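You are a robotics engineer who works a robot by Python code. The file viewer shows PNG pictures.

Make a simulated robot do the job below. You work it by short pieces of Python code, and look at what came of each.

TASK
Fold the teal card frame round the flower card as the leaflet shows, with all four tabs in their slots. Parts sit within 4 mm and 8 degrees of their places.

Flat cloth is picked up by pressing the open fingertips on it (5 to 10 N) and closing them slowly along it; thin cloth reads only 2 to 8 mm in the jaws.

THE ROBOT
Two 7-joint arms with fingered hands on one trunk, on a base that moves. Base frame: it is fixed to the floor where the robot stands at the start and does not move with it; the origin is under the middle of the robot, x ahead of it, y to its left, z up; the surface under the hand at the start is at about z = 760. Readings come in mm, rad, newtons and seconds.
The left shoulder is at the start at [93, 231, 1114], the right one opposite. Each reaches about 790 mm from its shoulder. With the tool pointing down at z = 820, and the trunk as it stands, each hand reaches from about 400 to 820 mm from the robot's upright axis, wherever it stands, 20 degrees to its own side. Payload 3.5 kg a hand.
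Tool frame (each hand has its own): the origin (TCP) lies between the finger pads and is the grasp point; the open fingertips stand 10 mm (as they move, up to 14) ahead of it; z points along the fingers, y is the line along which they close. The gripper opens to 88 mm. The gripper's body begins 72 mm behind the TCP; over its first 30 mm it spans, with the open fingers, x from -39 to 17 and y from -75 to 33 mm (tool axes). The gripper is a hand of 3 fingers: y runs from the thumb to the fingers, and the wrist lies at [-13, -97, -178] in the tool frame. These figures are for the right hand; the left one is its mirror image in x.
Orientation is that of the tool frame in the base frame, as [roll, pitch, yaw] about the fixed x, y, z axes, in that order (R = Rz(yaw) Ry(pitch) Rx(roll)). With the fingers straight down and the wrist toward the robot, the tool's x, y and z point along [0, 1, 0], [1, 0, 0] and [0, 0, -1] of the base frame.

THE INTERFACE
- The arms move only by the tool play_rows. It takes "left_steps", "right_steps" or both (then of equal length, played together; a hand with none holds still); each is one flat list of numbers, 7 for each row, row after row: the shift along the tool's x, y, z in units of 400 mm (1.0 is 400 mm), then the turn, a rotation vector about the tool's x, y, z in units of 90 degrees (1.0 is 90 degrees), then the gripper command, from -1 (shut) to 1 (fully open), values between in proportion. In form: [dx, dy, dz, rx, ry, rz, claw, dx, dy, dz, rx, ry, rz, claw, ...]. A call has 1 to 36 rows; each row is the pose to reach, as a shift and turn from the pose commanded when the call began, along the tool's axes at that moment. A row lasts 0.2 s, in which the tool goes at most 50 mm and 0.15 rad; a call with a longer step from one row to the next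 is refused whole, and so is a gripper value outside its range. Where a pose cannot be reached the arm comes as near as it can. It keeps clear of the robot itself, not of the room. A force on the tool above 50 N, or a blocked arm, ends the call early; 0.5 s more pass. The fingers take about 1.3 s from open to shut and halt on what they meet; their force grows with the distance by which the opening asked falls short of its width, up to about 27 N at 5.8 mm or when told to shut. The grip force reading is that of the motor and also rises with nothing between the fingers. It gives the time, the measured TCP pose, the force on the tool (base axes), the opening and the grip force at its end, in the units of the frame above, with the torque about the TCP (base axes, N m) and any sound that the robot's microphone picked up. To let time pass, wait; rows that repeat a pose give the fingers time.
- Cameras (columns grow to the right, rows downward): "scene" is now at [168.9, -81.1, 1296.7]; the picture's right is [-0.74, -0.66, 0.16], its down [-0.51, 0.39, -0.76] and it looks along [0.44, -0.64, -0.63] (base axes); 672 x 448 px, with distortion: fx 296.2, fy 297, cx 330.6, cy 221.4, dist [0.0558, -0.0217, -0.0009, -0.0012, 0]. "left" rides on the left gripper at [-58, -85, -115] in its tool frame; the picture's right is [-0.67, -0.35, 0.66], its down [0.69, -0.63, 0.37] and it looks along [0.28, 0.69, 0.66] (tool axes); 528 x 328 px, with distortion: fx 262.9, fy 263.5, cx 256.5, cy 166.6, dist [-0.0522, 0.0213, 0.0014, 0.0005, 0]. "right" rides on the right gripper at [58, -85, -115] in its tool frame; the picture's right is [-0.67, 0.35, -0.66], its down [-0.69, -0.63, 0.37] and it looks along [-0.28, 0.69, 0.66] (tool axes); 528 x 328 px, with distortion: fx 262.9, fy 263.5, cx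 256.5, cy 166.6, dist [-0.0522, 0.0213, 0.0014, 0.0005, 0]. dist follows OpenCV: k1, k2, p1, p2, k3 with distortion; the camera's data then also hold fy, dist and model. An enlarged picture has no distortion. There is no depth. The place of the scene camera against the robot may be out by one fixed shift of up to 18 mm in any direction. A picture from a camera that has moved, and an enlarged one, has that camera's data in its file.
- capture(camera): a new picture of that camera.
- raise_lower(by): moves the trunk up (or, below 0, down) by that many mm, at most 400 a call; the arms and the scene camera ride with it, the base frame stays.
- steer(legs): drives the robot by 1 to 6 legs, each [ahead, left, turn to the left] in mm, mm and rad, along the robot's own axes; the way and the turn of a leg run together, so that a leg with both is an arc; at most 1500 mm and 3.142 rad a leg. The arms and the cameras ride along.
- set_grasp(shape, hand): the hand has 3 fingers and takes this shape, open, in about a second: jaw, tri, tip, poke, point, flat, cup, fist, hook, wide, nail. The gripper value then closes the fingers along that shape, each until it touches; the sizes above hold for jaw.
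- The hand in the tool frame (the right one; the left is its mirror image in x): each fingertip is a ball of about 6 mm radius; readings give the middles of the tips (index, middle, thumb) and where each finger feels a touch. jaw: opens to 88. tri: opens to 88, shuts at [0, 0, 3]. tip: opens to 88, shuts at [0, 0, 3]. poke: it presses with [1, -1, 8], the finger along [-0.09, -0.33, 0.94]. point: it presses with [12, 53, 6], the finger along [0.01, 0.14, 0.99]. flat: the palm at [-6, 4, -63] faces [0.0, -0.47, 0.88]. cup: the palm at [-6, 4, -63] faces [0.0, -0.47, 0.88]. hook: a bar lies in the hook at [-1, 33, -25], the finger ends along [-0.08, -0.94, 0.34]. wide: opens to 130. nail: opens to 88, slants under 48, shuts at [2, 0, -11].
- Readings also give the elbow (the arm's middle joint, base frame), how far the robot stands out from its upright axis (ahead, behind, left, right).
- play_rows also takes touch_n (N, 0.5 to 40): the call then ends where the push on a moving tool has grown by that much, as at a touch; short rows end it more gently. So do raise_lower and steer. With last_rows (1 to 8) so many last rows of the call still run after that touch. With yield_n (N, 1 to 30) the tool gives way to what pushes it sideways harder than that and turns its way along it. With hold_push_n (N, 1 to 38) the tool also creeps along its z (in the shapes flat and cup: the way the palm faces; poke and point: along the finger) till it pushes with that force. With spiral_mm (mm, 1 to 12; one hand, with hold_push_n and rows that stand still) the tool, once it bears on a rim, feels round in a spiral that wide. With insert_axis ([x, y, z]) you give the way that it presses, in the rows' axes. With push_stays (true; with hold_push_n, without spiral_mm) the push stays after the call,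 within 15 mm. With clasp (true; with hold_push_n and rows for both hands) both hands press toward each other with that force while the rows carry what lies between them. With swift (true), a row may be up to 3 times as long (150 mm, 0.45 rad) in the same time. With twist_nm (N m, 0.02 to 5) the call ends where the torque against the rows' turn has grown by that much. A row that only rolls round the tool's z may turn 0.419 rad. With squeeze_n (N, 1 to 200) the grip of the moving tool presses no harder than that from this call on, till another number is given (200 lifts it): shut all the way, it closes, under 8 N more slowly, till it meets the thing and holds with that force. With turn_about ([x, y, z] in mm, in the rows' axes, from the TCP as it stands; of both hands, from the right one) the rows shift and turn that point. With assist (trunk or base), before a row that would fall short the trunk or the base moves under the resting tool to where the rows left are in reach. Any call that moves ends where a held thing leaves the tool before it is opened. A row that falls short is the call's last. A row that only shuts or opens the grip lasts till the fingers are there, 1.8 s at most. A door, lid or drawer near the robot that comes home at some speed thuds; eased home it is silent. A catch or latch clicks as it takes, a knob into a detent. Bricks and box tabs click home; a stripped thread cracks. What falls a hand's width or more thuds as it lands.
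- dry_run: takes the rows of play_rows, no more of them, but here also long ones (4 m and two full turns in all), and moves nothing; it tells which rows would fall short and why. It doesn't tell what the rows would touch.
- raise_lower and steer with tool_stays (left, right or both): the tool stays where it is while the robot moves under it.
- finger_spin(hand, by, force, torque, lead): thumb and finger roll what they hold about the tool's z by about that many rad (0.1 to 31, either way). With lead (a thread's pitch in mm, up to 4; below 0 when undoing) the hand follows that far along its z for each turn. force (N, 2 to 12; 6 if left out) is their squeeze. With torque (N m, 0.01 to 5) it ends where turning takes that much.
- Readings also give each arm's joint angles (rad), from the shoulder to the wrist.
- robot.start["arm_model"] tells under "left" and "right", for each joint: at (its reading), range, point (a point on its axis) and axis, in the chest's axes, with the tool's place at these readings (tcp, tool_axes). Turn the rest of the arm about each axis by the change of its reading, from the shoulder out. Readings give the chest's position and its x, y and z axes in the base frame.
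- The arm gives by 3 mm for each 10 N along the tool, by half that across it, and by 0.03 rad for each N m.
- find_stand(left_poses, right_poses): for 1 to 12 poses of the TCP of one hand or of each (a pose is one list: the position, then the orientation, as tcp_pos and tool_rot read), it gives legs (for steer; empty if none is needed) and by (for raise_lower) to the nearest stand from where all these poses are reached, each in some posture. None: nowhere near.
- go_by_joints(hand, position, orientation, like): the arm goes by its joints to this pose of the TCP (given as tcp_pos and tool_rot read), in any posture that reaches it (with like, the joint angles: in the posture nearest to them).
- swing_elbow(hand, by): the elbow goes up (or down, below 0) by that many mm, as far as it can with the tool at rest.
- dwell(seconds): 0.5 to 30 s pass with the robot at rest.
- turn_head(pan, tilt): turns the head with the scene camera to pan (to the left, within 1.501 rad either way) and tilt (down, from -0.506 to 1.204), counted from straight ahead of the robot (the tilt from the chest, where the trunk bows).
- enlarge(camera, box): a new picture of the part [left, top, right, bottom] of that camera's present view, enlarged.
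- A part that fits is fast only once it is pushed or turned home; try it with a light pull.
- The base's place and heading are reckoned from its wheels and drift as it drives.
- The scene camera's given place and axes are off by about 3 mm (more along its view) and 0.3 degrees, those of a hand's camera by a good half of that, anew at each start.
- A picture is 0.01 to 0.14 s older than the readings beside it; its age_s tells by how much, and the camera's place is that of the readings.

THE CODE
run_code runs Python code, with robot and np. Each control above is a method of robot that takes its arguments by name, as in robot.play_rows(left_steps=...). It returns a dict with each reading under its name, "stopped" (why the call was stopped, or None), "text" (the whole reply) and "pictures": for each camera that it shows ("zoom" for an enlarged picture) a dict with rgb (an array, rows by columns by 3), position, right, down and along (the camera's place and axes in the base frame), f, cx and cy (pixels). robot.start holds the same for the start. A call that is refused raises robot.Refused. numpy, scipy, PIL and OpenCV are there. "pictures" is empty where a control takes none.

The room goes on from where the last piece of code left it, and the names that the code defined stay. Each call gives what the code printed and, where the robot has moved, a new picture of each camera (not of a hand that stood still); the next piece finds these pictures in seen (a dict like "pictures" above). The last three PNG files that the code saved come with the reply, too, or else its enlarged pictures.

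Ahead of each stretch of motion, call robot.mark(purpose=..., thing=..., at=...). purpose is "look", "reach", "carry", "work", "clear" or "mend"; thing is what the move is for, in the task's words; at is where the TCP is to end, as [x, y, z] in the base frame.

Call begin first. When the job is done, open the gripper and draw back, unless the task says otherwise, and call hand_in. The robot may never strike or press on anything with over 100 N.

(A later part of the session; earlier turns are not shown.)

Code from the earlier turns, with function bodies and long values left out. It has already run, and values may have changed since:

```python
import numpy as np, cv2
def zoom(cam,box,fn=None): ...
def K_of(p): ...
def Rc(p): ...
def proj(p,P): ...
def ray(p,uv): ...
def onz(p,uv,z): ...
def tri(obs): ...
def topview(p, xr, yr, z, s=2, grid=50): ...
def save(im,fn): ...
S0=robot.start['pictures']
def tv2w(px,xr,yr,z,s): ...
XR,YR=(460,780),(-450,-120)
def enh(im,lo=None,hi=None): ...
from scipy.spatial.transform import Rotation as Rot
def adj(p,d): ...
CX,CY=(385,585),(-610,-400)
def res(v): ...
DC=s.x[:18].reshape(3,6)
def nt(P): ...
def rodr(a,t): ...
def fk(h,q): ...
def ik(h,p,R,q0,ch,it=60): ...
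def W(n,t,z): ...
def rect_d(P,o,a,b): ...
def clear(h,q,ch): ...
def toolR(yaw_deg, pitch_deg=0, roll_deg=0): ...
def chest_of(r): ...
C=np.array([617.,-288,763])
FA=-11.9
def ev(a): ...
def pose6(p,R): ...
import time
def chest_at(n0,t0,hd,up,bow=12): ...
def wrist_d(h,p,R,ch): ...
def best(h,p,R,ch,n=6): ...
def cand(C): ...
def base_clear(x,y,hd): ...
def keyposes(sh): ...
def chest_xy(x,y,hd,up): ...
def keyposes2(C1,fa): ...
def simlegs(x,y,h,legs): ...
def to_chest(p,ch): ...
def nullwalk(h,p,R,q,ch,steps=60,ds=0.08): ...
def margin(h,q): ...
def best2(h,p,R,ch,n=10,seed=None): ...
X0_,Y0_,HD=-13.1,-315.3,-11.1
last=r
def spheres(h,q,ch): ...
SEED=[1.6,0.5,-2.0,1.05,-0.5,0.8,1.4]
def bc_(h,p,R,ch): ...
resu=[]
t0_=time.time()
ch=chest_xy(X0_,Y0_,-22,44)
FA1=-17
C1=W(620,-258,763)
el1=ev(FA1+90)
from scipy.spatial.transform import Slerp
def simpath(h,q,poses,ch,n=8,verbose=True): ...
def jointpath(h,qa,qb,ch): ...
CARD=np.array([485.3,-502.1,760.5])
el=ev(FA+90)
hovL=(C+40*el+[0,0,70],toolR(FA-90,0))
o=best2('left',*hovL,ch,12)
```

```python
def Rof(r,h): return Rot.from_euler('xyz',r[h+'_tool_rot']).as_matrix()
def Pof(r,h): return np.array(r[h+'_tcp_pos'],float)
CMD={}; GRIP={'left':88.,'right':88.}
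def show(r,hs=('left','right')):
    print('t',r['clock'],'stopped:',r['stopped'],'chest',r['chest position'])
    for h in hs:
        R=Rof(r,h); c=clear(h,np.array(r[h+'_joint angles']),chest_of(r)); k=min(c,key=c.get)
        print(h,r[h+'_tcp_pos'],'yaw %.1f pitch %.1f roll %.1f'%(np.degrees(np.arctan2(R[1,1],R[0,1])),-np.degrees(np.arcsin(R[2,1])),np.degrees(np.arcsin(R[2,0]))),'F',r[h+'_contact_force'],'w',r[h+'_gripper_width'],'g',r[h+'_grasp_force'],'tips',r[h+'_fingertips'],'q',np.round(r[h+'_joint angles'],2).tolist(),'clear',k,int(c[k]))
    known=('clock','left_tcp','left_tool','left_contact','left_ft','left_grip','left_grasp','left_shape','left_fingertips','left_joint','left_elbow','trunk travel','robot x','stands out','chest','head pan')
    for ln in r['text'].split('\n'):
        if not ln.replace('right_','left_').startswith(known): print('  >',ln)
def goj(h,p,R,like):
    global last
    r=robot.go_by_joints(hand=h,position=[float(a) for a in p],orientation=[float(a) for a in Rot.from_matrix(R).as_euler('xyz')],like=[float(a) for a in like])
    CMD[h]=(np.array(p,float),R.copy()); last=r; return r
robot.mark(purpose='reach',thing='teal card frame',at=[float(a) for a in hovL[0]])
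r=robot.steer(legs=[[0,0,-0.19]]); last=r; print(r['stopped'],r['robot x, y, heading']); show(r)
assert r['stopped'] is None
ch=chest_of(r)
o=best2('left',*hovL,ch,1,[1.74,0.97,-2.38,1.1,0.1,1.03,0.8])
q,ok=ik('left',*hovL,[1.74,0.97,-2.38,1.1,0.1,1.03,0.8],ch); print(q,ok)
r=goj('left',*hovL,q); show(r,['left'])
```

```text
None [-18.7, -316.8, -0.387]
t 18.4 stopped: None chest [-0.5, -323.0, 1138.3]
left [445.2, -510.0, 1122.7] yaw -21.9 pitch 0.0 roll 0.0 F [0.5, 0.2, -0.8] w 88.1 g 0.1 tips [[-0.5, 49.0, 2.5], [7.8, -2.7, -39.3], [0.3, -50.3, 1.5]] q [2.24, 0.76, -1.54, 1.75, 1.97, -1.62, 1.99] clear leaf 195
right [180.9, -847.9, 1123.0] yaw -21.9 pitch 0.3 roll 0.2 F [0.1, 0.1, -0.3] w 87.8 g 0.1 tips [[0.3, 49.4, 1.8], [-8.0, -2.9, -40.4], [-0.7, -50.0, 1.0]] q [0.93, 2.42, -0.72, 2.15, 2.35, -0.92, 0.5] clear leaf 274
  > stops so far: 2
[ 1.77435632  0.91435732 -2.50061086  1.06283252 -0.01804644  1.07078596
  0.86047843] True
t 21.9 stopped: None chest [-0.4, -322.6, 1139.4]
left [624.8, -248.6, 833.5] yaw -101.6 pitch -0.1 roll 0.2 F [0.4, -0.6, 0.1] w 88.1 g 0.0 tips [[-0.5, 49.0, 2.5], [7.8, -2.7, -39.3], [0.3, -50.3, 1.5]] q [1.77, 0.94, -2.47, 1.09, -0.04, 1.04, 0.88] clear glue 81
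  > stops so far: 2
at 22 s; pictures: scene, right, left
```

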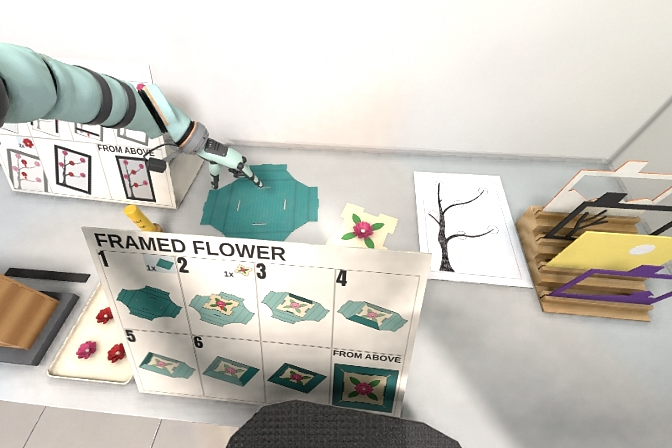

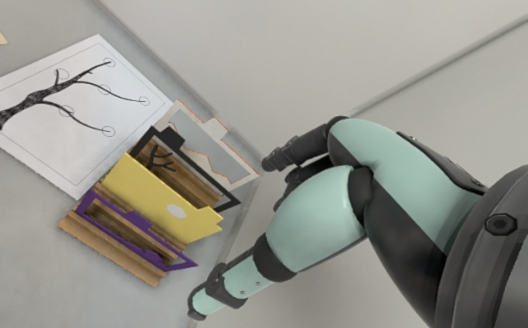

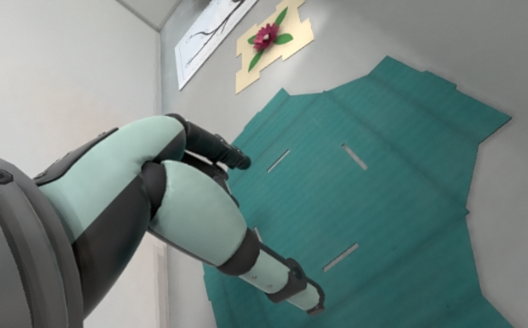

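```python
sS=adj(seen['scene'],np.r_[DC[2,:3],0,0,0])
for a,b in [((628,160),(222,117)),((655,238),(222,213)),((604,162),(177,99))]:
    X,e=tri([(sS,a),(seen['right'],b)]); print(nt(X),e)
zl1=zoom('left',[225,0,330,100],'a.png')
zl2=zoom('left',[330,45,528,170],'b.png')
save(topview(seen['left'],XR,YR,763,s=3,grid=50),'c.png'); Lhov=seen['left']
```

```text
[ 658. -722.  973.] [array([ 0.4, -1.7]), array([-1.2,  1.4])]
[ 616. -850.  832.] [array([-0.5, -3.7]), array([-2. ,  3.2])]
[ 621. -661.  988.] [array([-0.5,  4.5]), array([ 3.2, -4.1])]
at 22 s; pictures: a.png, b.png, c.png
```

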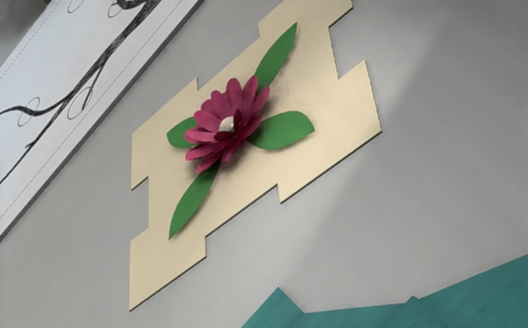

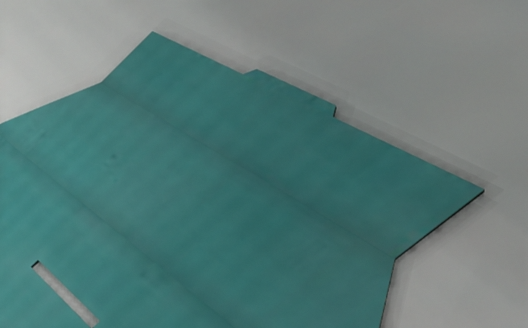

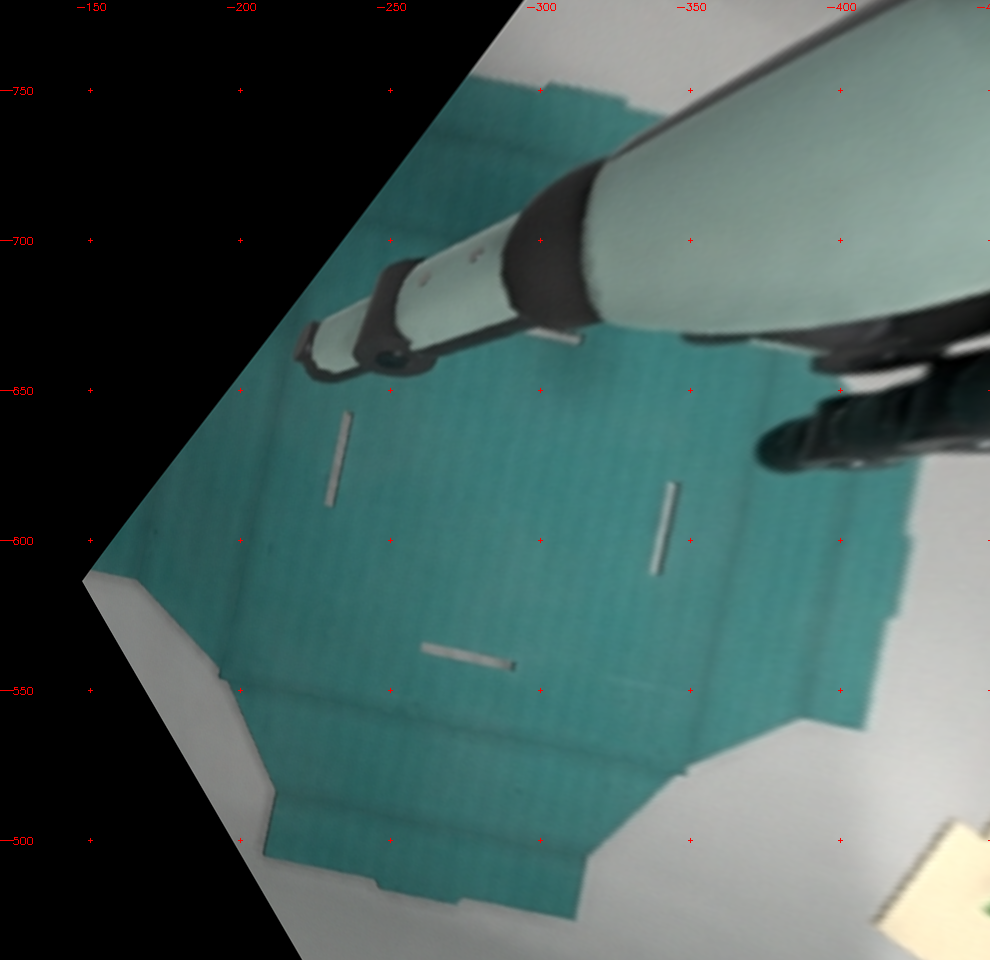

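```python
ch=chest_of(last)
for dz,yaw in ((150,62),(200,65)):
    hovR=(CARD+[0,0,dz],toolR(yaw,0))
    q,ok=ik('right',*hovR,[1.9,0.6,-2.1,1.4,-0.5,0.4,2.0],ch); print(q.round(2),ok)
    qa=np.array(last['right_joint angles'])
    for a in np.linspace(0,1,11):
        x,R,_,_=fk('right',qa*(1-a)+q*a); print('   ',nt(ch[1]@x+ch[0]),int(min(clear('right',qa*(1-a)+q*a,ch).values())))
    simpath('right',q,[(CARD+[0,0,60],toolR(57,0)),(CARD+[0,0,10],toolR(57,0))],ch)
```

```text
[ 1.97  0.61 -2.05  1.38 -0.52  0.6   1.92] True
    [ 443. -742. 1125.] 275
    [ 500. -760. 1113.] 274
    [ 559. -758. 1100.] 273
    [ 615. -733. 1086.] 264
    [ 664. -683. 1073.] 220
    [ 698. -611. 1060.] 187
    [ 711. -527. 1044.] 170
    [ 703. -443. 1020.] 158
    [ 677. -373.  987.] 127
    [ 645. -329.  948.] 108
    [ 622. -318.  910.] 100
   right [ 485. -502.  820.] True clear 99 minq6 0.42 [ 1.8   0.51 -2.08  1.31 -0.5   0.42  1.97]
   right [ 485. -502.  770.] True clear 91 minq6 0.41 [ 1.67  0.45 -2.06  1.19 -0.52  0.41  1.91]
[ 2.05  0.64 -2.03  1.38 -0.54  0.74  1.88] True
    [ 443. -742. 1125.] 275
    [ 502. -759. 1119.] 274
    [ 562. -756. 1113.] 273
    [ 619. -729. 1108.] 264
    [ 667. -678. 1103.] 221
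    [ 700. -605. 1098.] 189
    [ 711. -520. 1088.] 173
    [ 700. -435. 1068.] 172
    [ 673. -366. 1036.] 142
    [ 642. -326.  997.] 123
    [ 622. -318.  960.] 115
   right [ 485. -502.  820.] True clear 99 minq6 0.42 [ 1.8   0.51 -2.08  1.31 -0.5   0.42  1.97]
   right [ 485. -502.  770.] True clear 91 minq6 0.41 [ 1.67  0.45 -2.06  1.19 -0.52  0.41  1.91]
at 22 s; pictures: none, as the robot has not moved
```

```python
LOG=[]
def seg(a,b,n,ease=True):
    (p0,R0,w0),(p1,R1,w1)=a,b; sl=Slerp([0,1],Rot.from_matrix([R0,R1])); out=[]
    for k in range(1,n+1):
        s=k/n; e=(0.5*s+0.5*(1-np.cos(np.pi*s))/2) if ease else s
        out.append((p0*(1-e)+p1*e,sl(min(e,1)).as_matrix(),w0*(1-s)+w1*s))
    return out
def cur(h): return (CMD[h][0].copy(),CMD[h][1].copy(),GRIP[h])
def path(h,*wps):
    a=cur(h); out=[]
    for p,R,w,n in wps:
        b=(np.array(p,float),a[1] if R is None else R,a[2] if w is None else w); out+=seg(a,b,n); a=b
    return out
def flat(h,rows):
    p0,R0=CMD[h]; o=[]
    for p,R,w in rows:
        o+=list(R0.T@(p-p0)/400)+list(Rot.from_matrix(R0.T@R).as_rotvec()/(np.pi/2))+[float(np.clip(w/44-1,-1,1))]
    return [float(v) for v in o]
def play(left=None,right=None,dry=False,quiet=False,**kw):
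    global last
    rows={h:list(v) for h,v in (('left',left),('right',right)) if v}
    n=max(len(v) for v in rows.values())
    for v in rows.values(): v+= [v[-1]]*(n-len(v))
    a={h+'_steps':flat(h,v) for h,v in rows.items()}
    if dry:
        r=robot.dry_run(**a); print(r['text']); return r
    r=robot.play_rows(**a,**kw); last=r; LOG.append(r)
    for h,v in rows.items():
        GRIP[h]=v[-1][2]
        if r['stopped'] is None and 'hold_push_n' not in kw: CMD[h]=(v[-1][0].copy(),v[-1][1].copy())
        else: CMD[h]=(Pof(r,h),Rof(r,h))
    if not quiet: show(r,list(rows))
    return r
hovR=(CARD+[0,0,150],toolR(62,0))
robot.mark(purpose='reach',thing='flower card',at=[485,-502,770])
r=goj('right',*hovR,[1.97,0.61,-2.05,1.38,-0.52,0.6,1.92]); show(r,['right'])
assert r['stopped'] is None
r=play(left=path('left',(C+38*el+[0,0,35],None,44,7)),right=path('right',(CARD+[0,0,45],toolR(57,0),62,7)))
```

```text
t 26.8 stopped: None chest [10.6, -326.1, 1114.2]
right [485.2, -501.9, 909.3] yaw 62.1 pitch 0.0 roll 0.2 F [0.9, 0.7, 0.1] w 87.8 g 0.1 tips [[0.3, 49.4, 1.8], [-8.0, -2.9, -40.4], [-0.7, -50.0, 1.0]] q [2.1, 0.65, -2.09, 1.47, -0.47, 0.59, 1.94] clear leaf 99
  > stops so far: 2
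t 29.4 stopped: None chest [9.8, -324.4, 1118.1]
left [624.6, -251.3, 797.7] yaw -101.6 pitch -0.1 roll 0.2 F [-0.9, 0.0, 0.2] w 44.0 g 0.0 tips [[-1.0, 28.2, -10.9], [7.4, -2.9, -39.5], [-0.7, -28.7, -11.2]] q [1.72, 1.02, -2.29, 1.14, -0.23, 0.97, 0.99] clear glue 64
right [485.5, -502.9, 804.2] yaw 57.1 pitch 0.1 roll 0.2 F [0.8, -0.7, 0.8] w 62.8 g 0.0 tips [[1.4, 31.3, -1.6], [-8.0, -2.9, -40.4], [0.7, -32.6, -1.4]] q [1.88, 0.54, -2.13, 1.39, -0.44, 0.37, 1.98] clear leaf 102
  > left joints allow a turn about the tool's z of: [0.873, -3.316]
  > right joints allow a turn about the tool's z of: [1.047, -1.047]
  > stops so far: 2
at 29 s; pictures: scene, right, left
```

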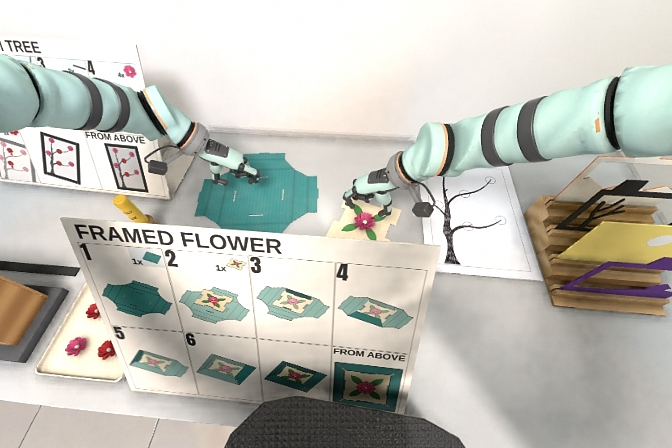

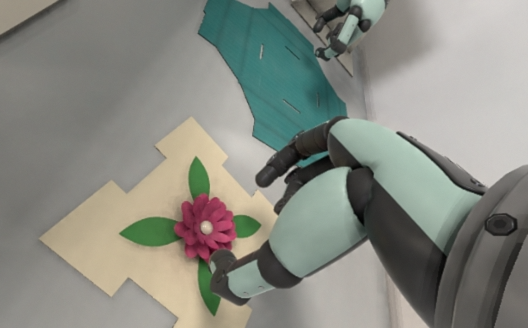

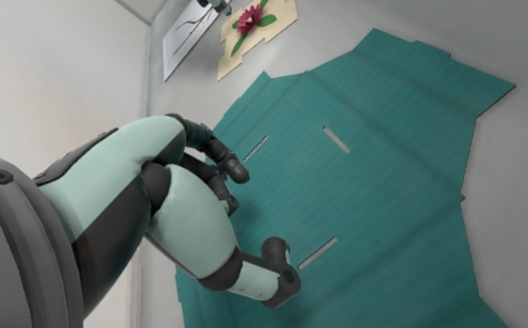

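```python
def mark3(p,pts,im=None,col=(255,0,0),rad=None):
    im=p['rgb'].copy() if im is None else im
    for P in pts:
        u=proj(p,np.array(P,float)); 
        if rad:
            d=(np.array(P)-p['position'])@p['along']; cv2.circle(im,(int(round(u[0])),int(round(u[1]))),int(round(rad*p['f']/d)),col,1)
        cv2.drawMarker(im,(int(round(u[0])),int(round(u[1]))),col,cv2.MARKER_CROSS,5,1)
    return im
def tipsw(r,h): return [Pof(r,h)+Rof(r,h)@np.array(t) for t in r[h+'_fingertips']]
n1=zoom('right',[295,5,383,65]); n2=zoom('scene',[190,135,302,210]); n3=zoom('left',[195,130,340,310])
TL=tipsw(last,'left')
big=lambda im,s=2: cv2.resize(im,None,fx=s,fy=s,interpolation=cv2.INTER_CUBIC)
save(big(mark3(n1,TL,enh(n1['rgb'],0,200),rad=6)),'a.png'); save(big(n2['rgb']),'b.png'); 
n3=zoom('left',[200,135,288,190]); n4=zoom('left',[230,228,335,312])
save(big(np.vstack([mark3(n3,TL,enh(n3['rgb'],0,130),rad=6),mark3(n4,TL,enh(n4['rgb'],0,150),rad=6)]),1.5),'c.png')
```

```text
at 29 s; pictures: a.png, b.png, c.png
```

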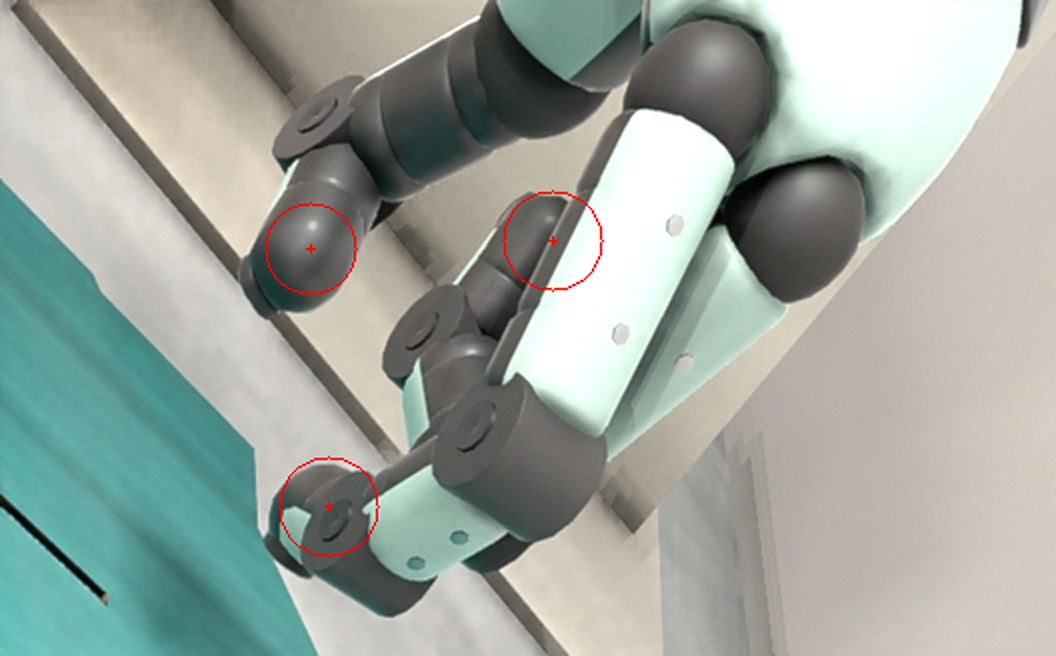

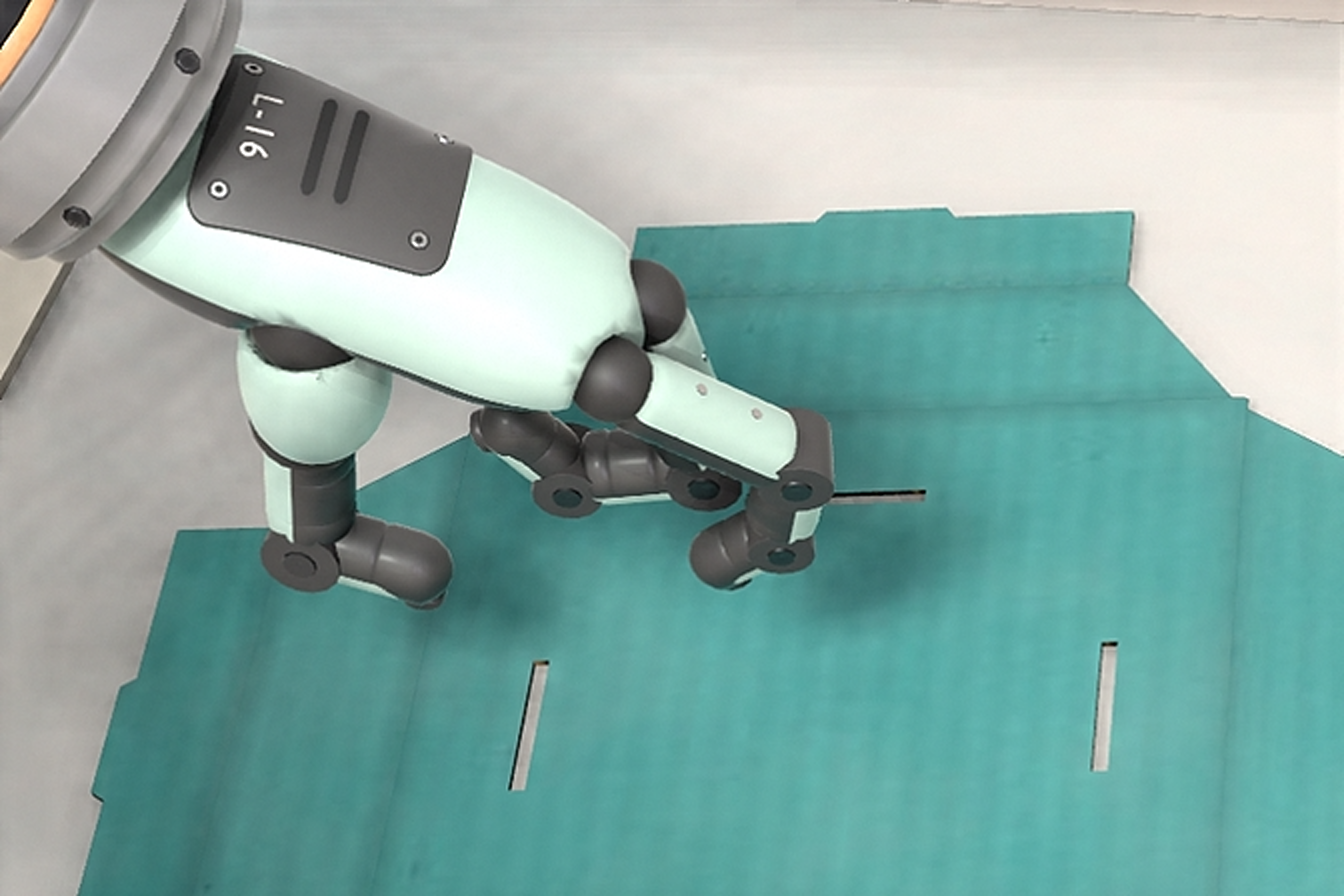

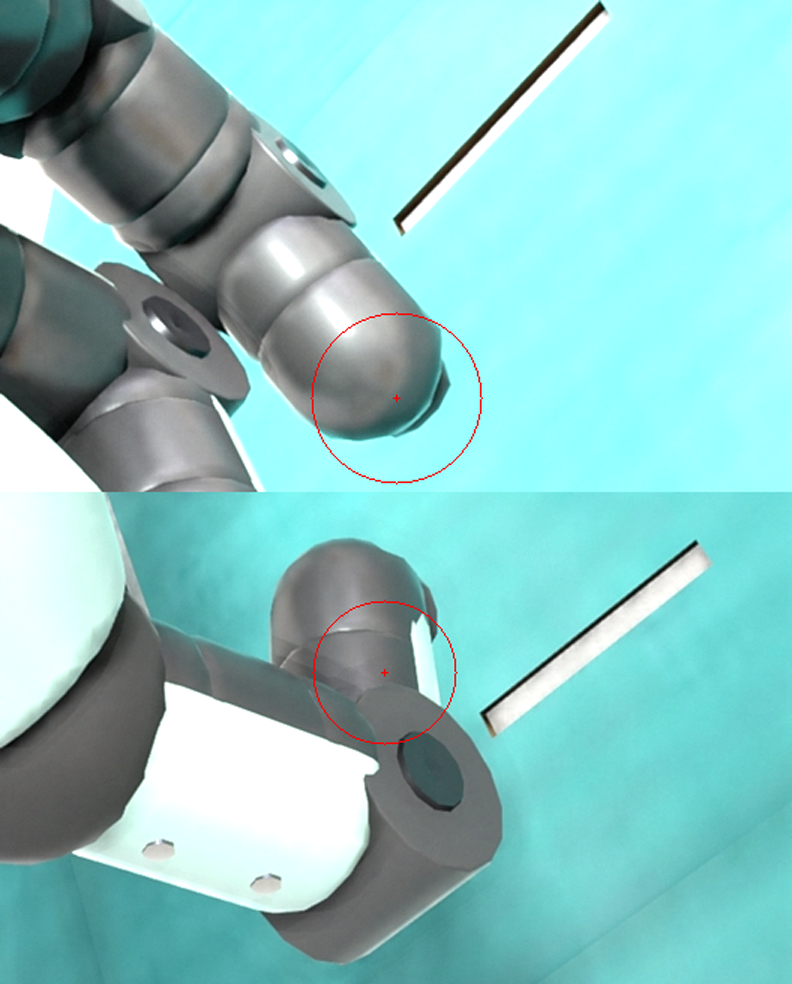

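```python
pL,RL=Pof(last,'left'),Rof(last,'left')
def un(px,s): return (np.array(px,float)+.5)/s-.5
# register the scene picture on the frame slots (seen by the left camera, close up)
lv=seen['left']; slots=[onz(lv,uv,763) for uv in [(256.5,147),(336.5,140.5),(318.5,253.5)]]; print(np.round(slots,1))
slL=np.array([629.0,-233.4,763]); slR=np.array([605.4,-342.5,763])
sh=((slots[0]-onz(n2,un((1104,707),2),763))+(slots[2]-onz(n2,un((529,725),2),763)))/2; print('shift',sh)
n2a=adj(n2,np.r_[sh[:2]+0,3,0,0,0]); sh=((slots[0]-onz(n2a,un((1104,707),2),763))+(slots[2]-onz(n2a,un((529,725),2),763)))/2; n2a=adj(n2a,np.r_[sh,0,0,0])
for name,ob in {'thumb ball':[(n1,un((307,262),2)),(n2a,un((420,565),2)),(n4,un((350,126),1.5))],
 'index ball':[(n1,un((322,512),2)),(n2a,un((722,555),2)),(n3,un((357,355),1.5))],
 'thumb hub':[(n1,un((318,115),2)),(n2a,un((298,565),2)),(n4,un((432,280),1.5))],
 'index hub':[(n1,un((333,518),2)),(n2a,un((782,556),2)),(n3,un((305,163),1.5))],
 'index pip':[(n1,un((477,425),2)),(n2a,un((797,491),2))],
 'mid dip':[(n1,un((421,330),2)),(n2a,un((567,497),2)),(n3,un((176,327),1.5))]}.items():
    X,e=tri(ob); print(name,(RL.T@(X-pL)).round(1),[a.tolist() for a in e])
def sideview(p,pT,RT,x0=0,yr=(-80,70),zr=(-90,15),s=7):
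    ys=np.arange(yr[0],yr[1],1/s); zs=np.arange(zr[0],zr[1],1/s); Z,Y=np.meshgrid(zs,ys,indexing='ij')
    P=pT+np.stack([np.full_like(Y,x0),Y,Z],-1)@RT.T; uv=proj(p,P).astype(np.float32)
    im=cv2.remap(p['rgb'],uv[...,0],uv[...,1],cv2.INTER_CUBIC).copy()
    for y in range(yr[0],yr[1],10):
        cv2.putText(im,str(y),(int((y-yr[0])*s)-8,10),0,0.35,(255,0,0),1)
        for z in range(zr[0],zr[1],10): cv2.drawMarker(im,(int((y-yr[0])*s),int((z-zr[0])*s)),(255,0,0),cv2.MARKER_CROSS,5,1)
    for z in range(zr[0],zr[1],10): cv2.putText(im,str(z),(0,int((z-zr[0])*s)+4),0,0.35,(255,0,0),1)
    return im
save(sideview(n2a,pL,RL),'a.png'); save(enh(sideview(n1,pL,RL),0,200),'b.png')
```

```text
[[ 603.4 -343.5  763. ]
 [ 562.1 -275.5  763. ]
 [ 627.  -233.2  763. ]]
shift [1.97708606 4.71426028 0.        ]
thumb ball [ -1.  -23.8 -12. ] [[3.9, 0.2], [0.4, 1.0], [5.1, -0.2]]
index ball [ -1.7  31.7 -12.1] [[6.2, 0.7], [0.2, 0.5], [12.1, -1.6]]
thumb hub [ -6.5 -42.2 -19.6] [[5.4, -0.2], [1.4, 0.8], [11.1, 1.0]]
index hub [ -7.3  44.4 -17.2] [[6.6, 0.8], [0.1, 0.7], [11.3, -1.5]]
index pip [ -9.9  51.8 -36.5] [[2.6, 0.5], [-0.3, 1.5]]
mid dip [ -5.   14.8 -33.3] [[18.3, -21.1], [14.3, -0.9], [50.9, 32.5]]
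at 29 s; pictures: a.png, b.png
```

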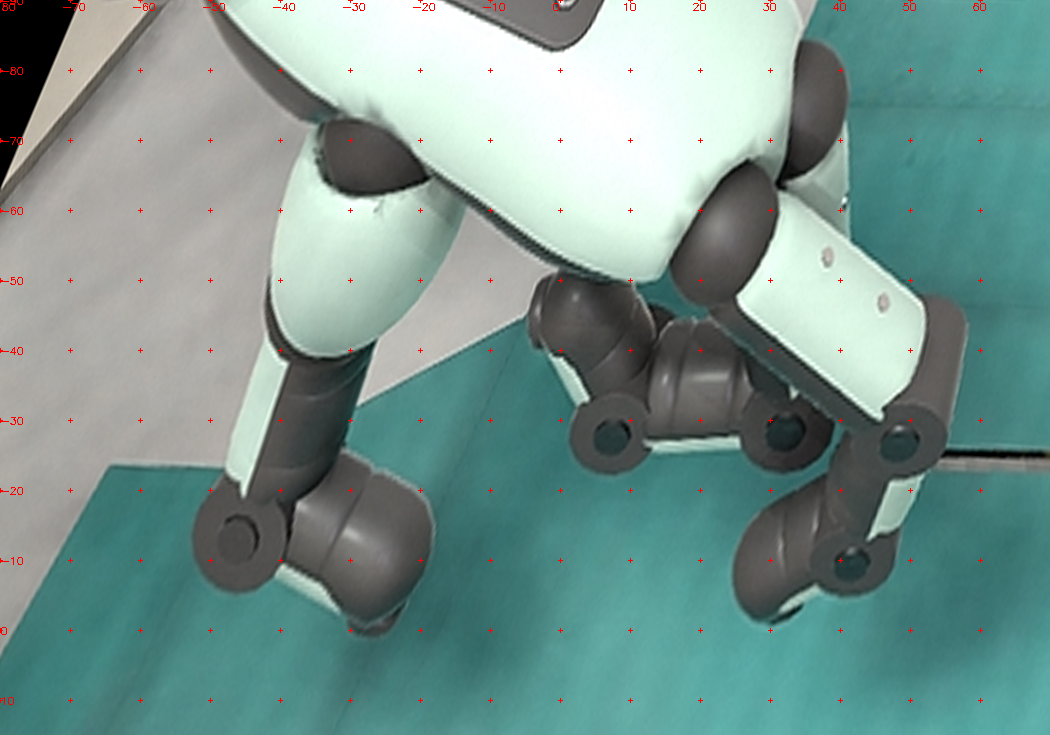

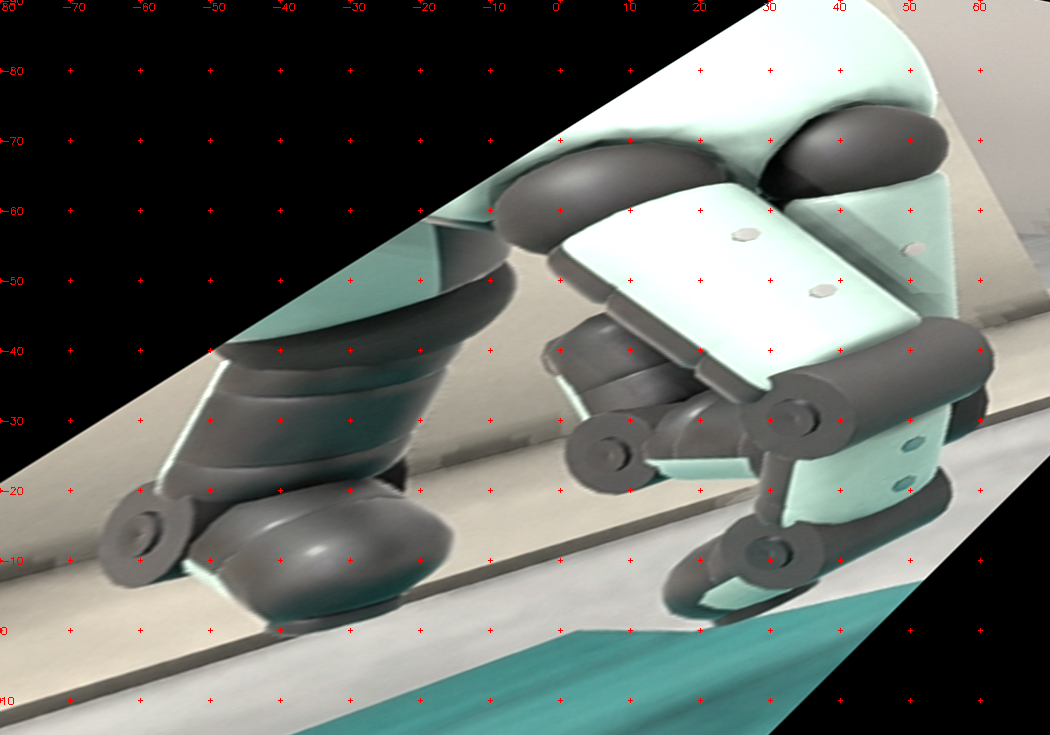

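```python
Rhov=seen['right']; Lhov2=seen['left']; rHov=last
TR=tipsw(last,'right')
m1=zoom('right',[235,140,323,195]); m2=zoom('right',[185,240,290,306])
a=np.vstack([mark3(m1,TR,enh(m1['rgb'],0,200),rad=6),mark3(m2,TR,enh(m2['rgb'],0,200),rad=6)])
r0=robot.start
def tipsw_(r,h): return tipsw(r,h)
b1=mark3(S0['right'],tipsw(r0,'right'),rad=6)[120:328,160:320]; b2=mark3(S0['left'],tipsw(r0,'left'),rad=6)[120:328,200:360]
save(big(a,1.5),'a.png'); save(big(np.hstack([b1,b2]),4),'b.png')
m3=zoom('right',[30,105,290,328])
save(topview(m3,CX,CY,760.8,s=4,grid=50),'c.png')
```

```text
at 29 s; pictures: a.png, b.png, c.png
```

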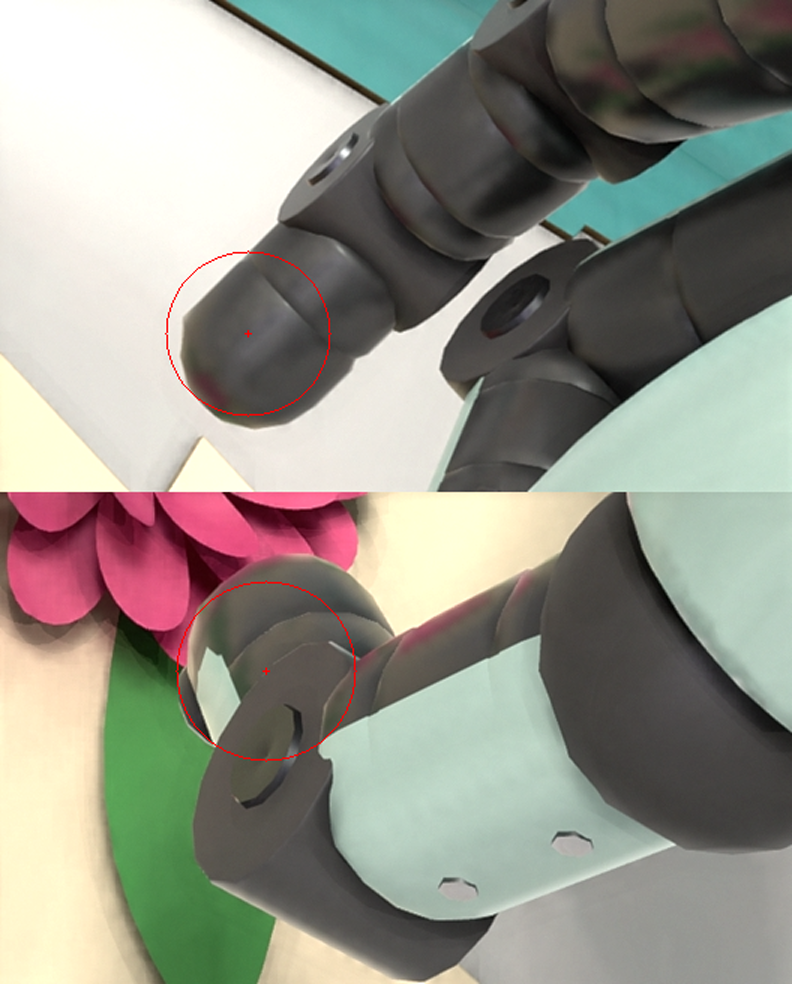

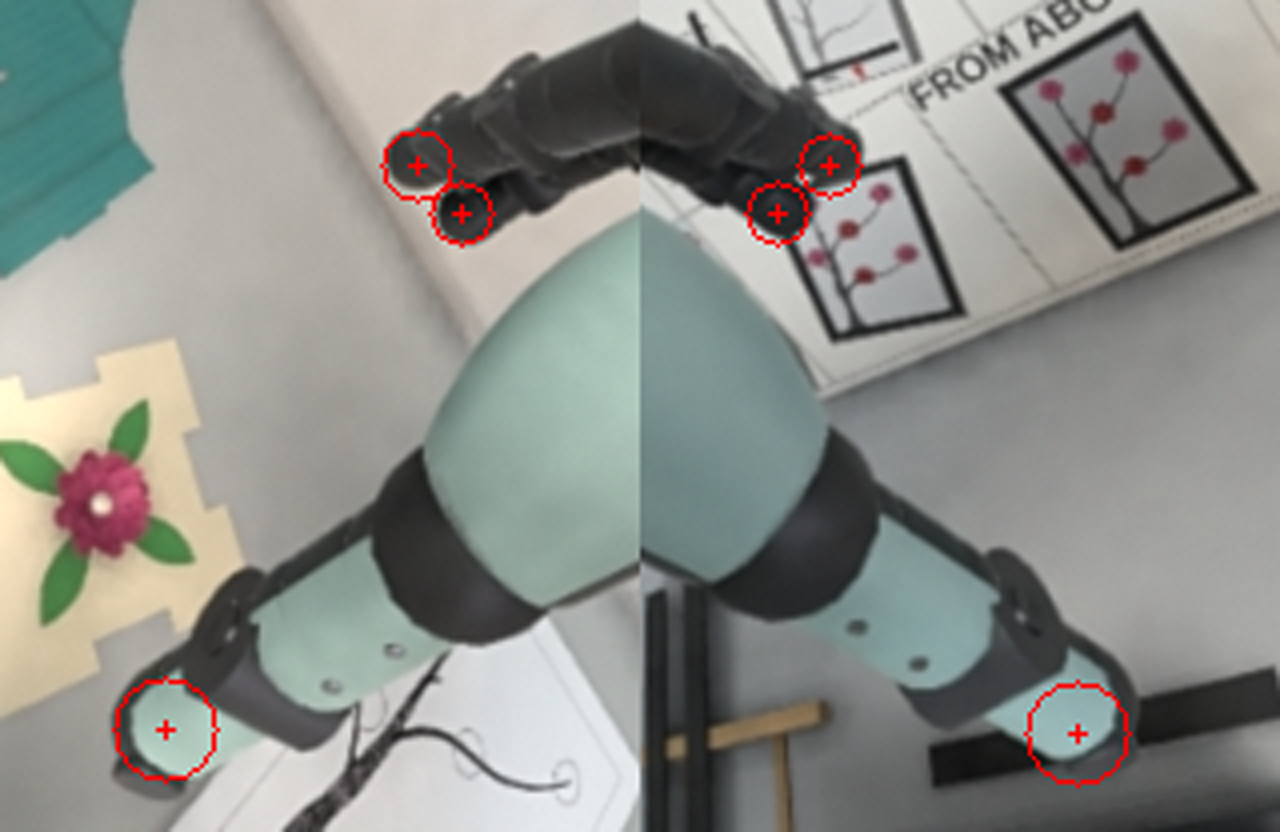

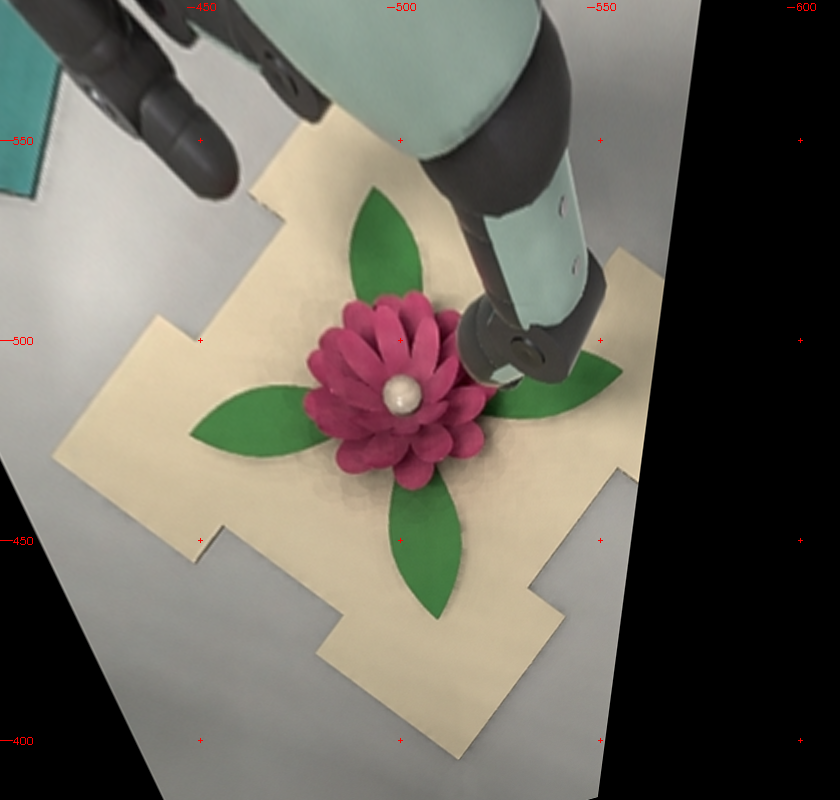

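```python
CARD=np.array([483.9,-501.7,760.5])
r=play(left=path('left',(C+38*el+[0,0,8],None,44,6)),right=path('right',(CARD+[0,0,14],None,48,6)))
def line(h,p,step,R=None,w=None):
    a=cur(h); b=(np.array(p,float),a[1] if R is None else R,a[2] if w is None else w)
    return seg(a,b,max(1,int(np.ceil(np.linalg.norm(b[0]-a[0])/step))),ease=False)
r=play(right=line('right',CARD+[0,0,-6],2.0),touch_n=2)
g1=zoom('left',[215,0,303,55]); g2=zoom('right',[170,150,330,300])
save(big(g1['rgb']),'a.png'); save(big(g2['rgb']),'b.png')
```

```text
t 31.1 stopped: None chest [8.3, -325.5, 1116.3]
left [623.6, -249.4, 770.1] yaw -101.6 pitch -0.2 roll 0.2 F [-0.6, 1.3, -0.4] w 44.0 g 0.0 tips [[-1.0, 28.2, -10.9], [7.4, -2.9, -39.5], [-0.7, -28.7, -11.2]] q [1.62, 1.0, -2.19, 1.09, -0.29, 0.96, 1.01] clear leaf 52
right [483.7, -501.6, 774.8] yaw 57.1 pitch 0.1 roll 0.2 F [0.9, 0.2, 0.1] w 46.1 g 0.0 tips [[0.0, 26.5, -9.9], [-6.5, -3.1, -40.8], [0.3, -28.3, -10.3]] q [1.81, 0.51, -2.12, 1.35, -0.44, 0.34, 1.95] clear leaf 95
  > left joints allow a turn about the tool's z of: [0.698, -3.316]
  > right joints allow a turn about the tool's z of: [1.047, -1.047]
  > stops so far: 2
t 33.7 stopped: stopped in row 10 (right hand): the force on the tool changed by as much as was asked; the commanded pose now lies on the row's line, as far along as the tool got chest [8.4, -325.6, 1116.3]
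right [483.4, -501.7, 757.8] yaw 57.1 pitch 0.1 roll 0.1 F [-0.5, -0.2, 0.7] w 47.6 g 0.0 tips [[0.0, 29.7, -10.7], [-6.8, -3.6, -39.1], [-0.4, -29.7, -11.3]] q [1.77, 0.49, -2.11, 1.31, -0.44, 0.34, 1.93] clear leaf 93
  > right joints allow a turn about the tool's z of: [1.222, -0.873]
  > stops so far: 2
  > stopped in row 10 (right hand): the force on the tool changed by as much as was asked; the commanded pose now lies on the row's line, as far along as the tool got
at 34 s; pictures: scene, right, left, a.png, b.png
```

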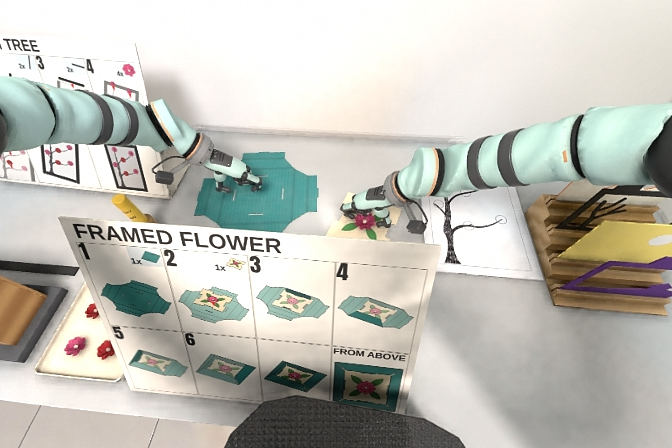

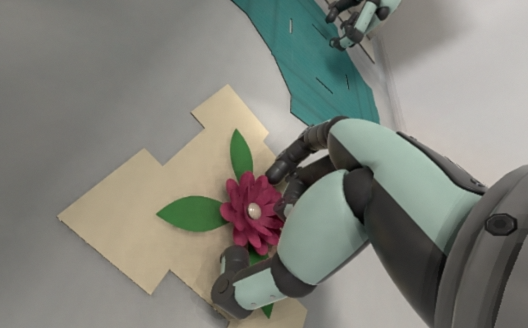

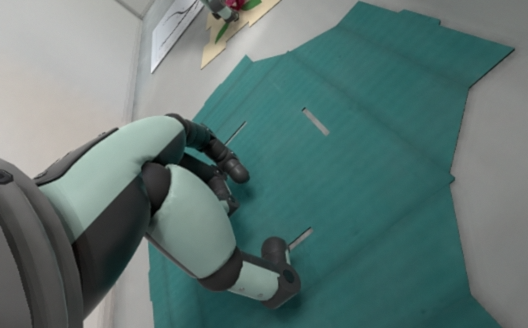

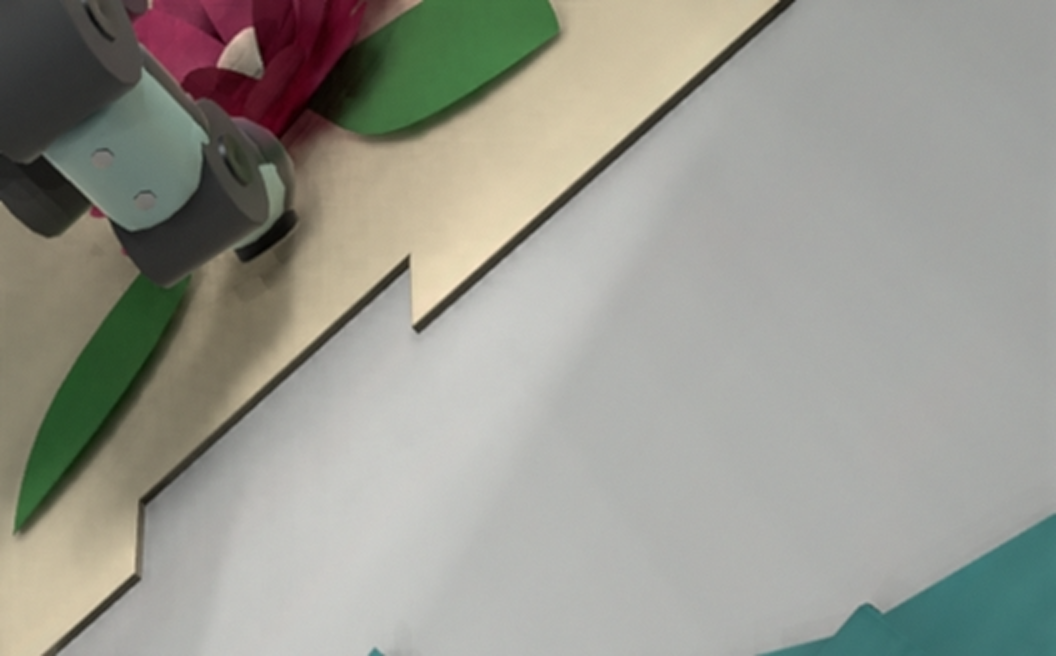

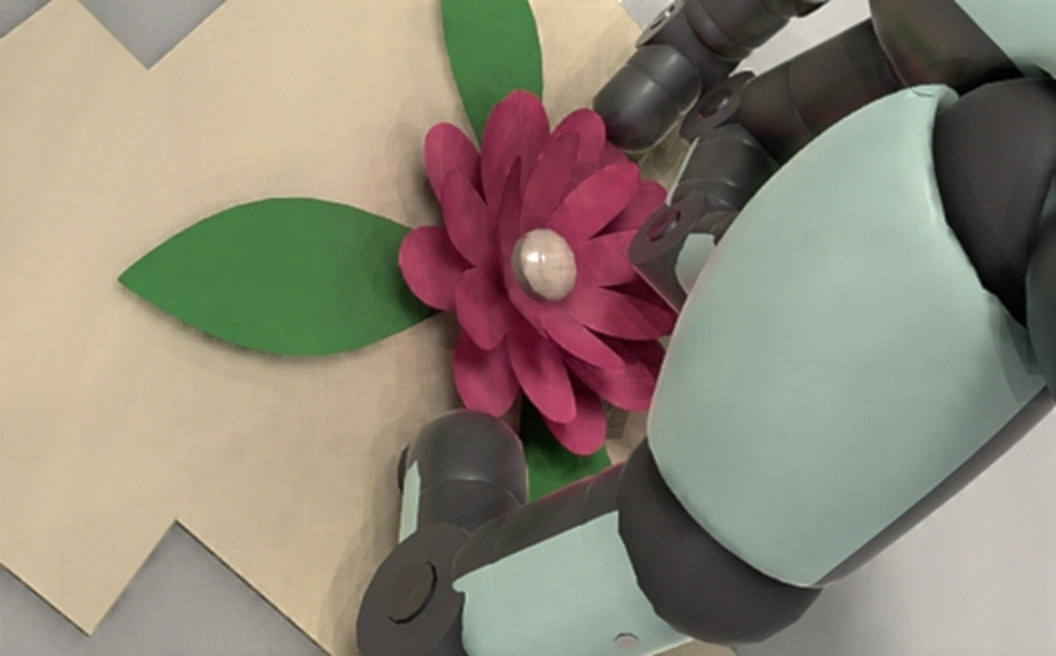

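```python
p,R,w=cur('right')
r=play(right=[(p,R,0)]*2,squeeze_n=7)
g2=zoom('right',[50,80,330,328],'a.png')
```

```text
t 35.0 stopped: None chest [8.3, -325.5, 1116.3]
right [483.4, -501.6, 757.9] yaw 57.1 pitch 0.1 roll 0.1 F [0.3, -0.9, -0.9] w 40.0 g 6.5 tips [[1.3, 27.2, -11.5], [-7.1, -3.7, -45.4], [1.2, -25.4, -12.0]] q [1.77, 0.49, -2.11, 1.31, -0.44, 0.34, 1.93] clear leaf 93
  > left_mean force: [0.18, -0.17, 0.12]
  > right_mean force: [-0.01, -0.21, 0.07]
  > right_touch: [[-0.1, 22.5, -10.3], -, [1.3, -21.9, -11.5]]
  > right joints allow a turn about the tool's z of: [1.222, -0.873]
  > stops so far: 2
at 35 s; pictures: scene, right, a.png
```

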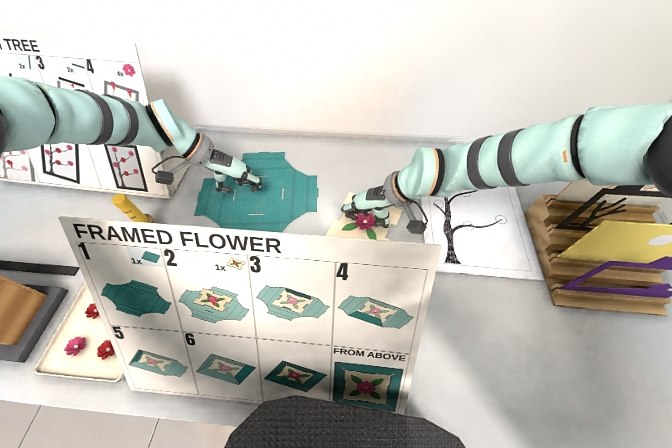

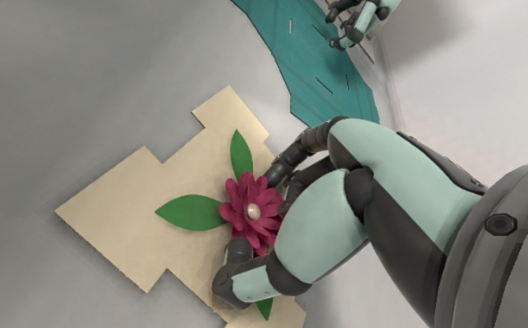

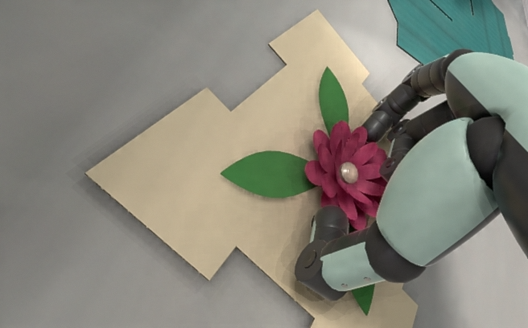

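```python
FA1=-18; C1=W(635,-262,763); el1=ev(FA1+90); C=np.array([615.2,-288.4,763])
p,R,w=cur('right')
robot.mark(purpose='carry',thing='flower card',at=[float(a) for a in W(625,-400,803)])
r=play(right=path('right',(p+[0,0,16],None,0,2),(W(625,-400,803),toolR(75,0),0,7)))
robot.mark(purpose='reach',thing='teal card frame',at=[623,-250,759])
pl=cur('left')[0]
r=play(left=line('left',[pl[0],pl[1],755],2.0),touch_n=2.5)
```

```text
t 37.2 stopped: None chest [8.2, -326.0, 1116.3]
right [461.0, -581.8, 802.3] yaw 74.9 pitch -0.2 roll -0.0 F [0.0, -0.2, 0.2] w 40.1 g 7.2 tips [[1.3, 27.2, -11.5], [-7.2, -2.1, -49.7], [1.2, -25.4, -12.0]] q [1.74, 0.71, -2.0, 1.29, -0.59, 0.79, 1.44] clear leaf 157
  > right_touch: [[-0.4, 21.8, -10.9], -, [1.4, -21.8, -11.6]]
  > right joints allow a turn about the tool's z of: [2.094, -1.047]
  > stops so far: 2
t 39.4 stopped: stopped in row 8 (left hand): the force on the tool changed by as much as was asked; the commanded pose now lies on the row's line, as far along as the tool got chest [8.2, -325.9, 1116.3]
left [623.6, -251.1, 756.4] yaw -101.6 pitch -0.1 roll 0.2 F [0.9, -0.7, 1.0] w 44.1 g 0.0 tips [[-1.0, 28.2, -10.9], [7.4, -2.9, -39.5], [0.4, -28.5, -12.7]] q [1.58, 0.98, -2.18, 1.06, -0.28, 0.96, 0.99] clear leaf 42
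  > left_touch: [-, -, [1.8, -25.7, -3.9]]
  > right_touch: [[0.5, 22.3, -11.2], -, [0.3, -21.8, -12.1]]
  > left joints allow a turn about the tool's z of: [0.698, -3.316]
  > stops so far: 2
  > stopped in row 8 (left hand): the force on the tool changed by as much as was asked; the commanded pose now lies on the row's line, as far along as the tool got
at 39 s; pictures: scene, right, left
```

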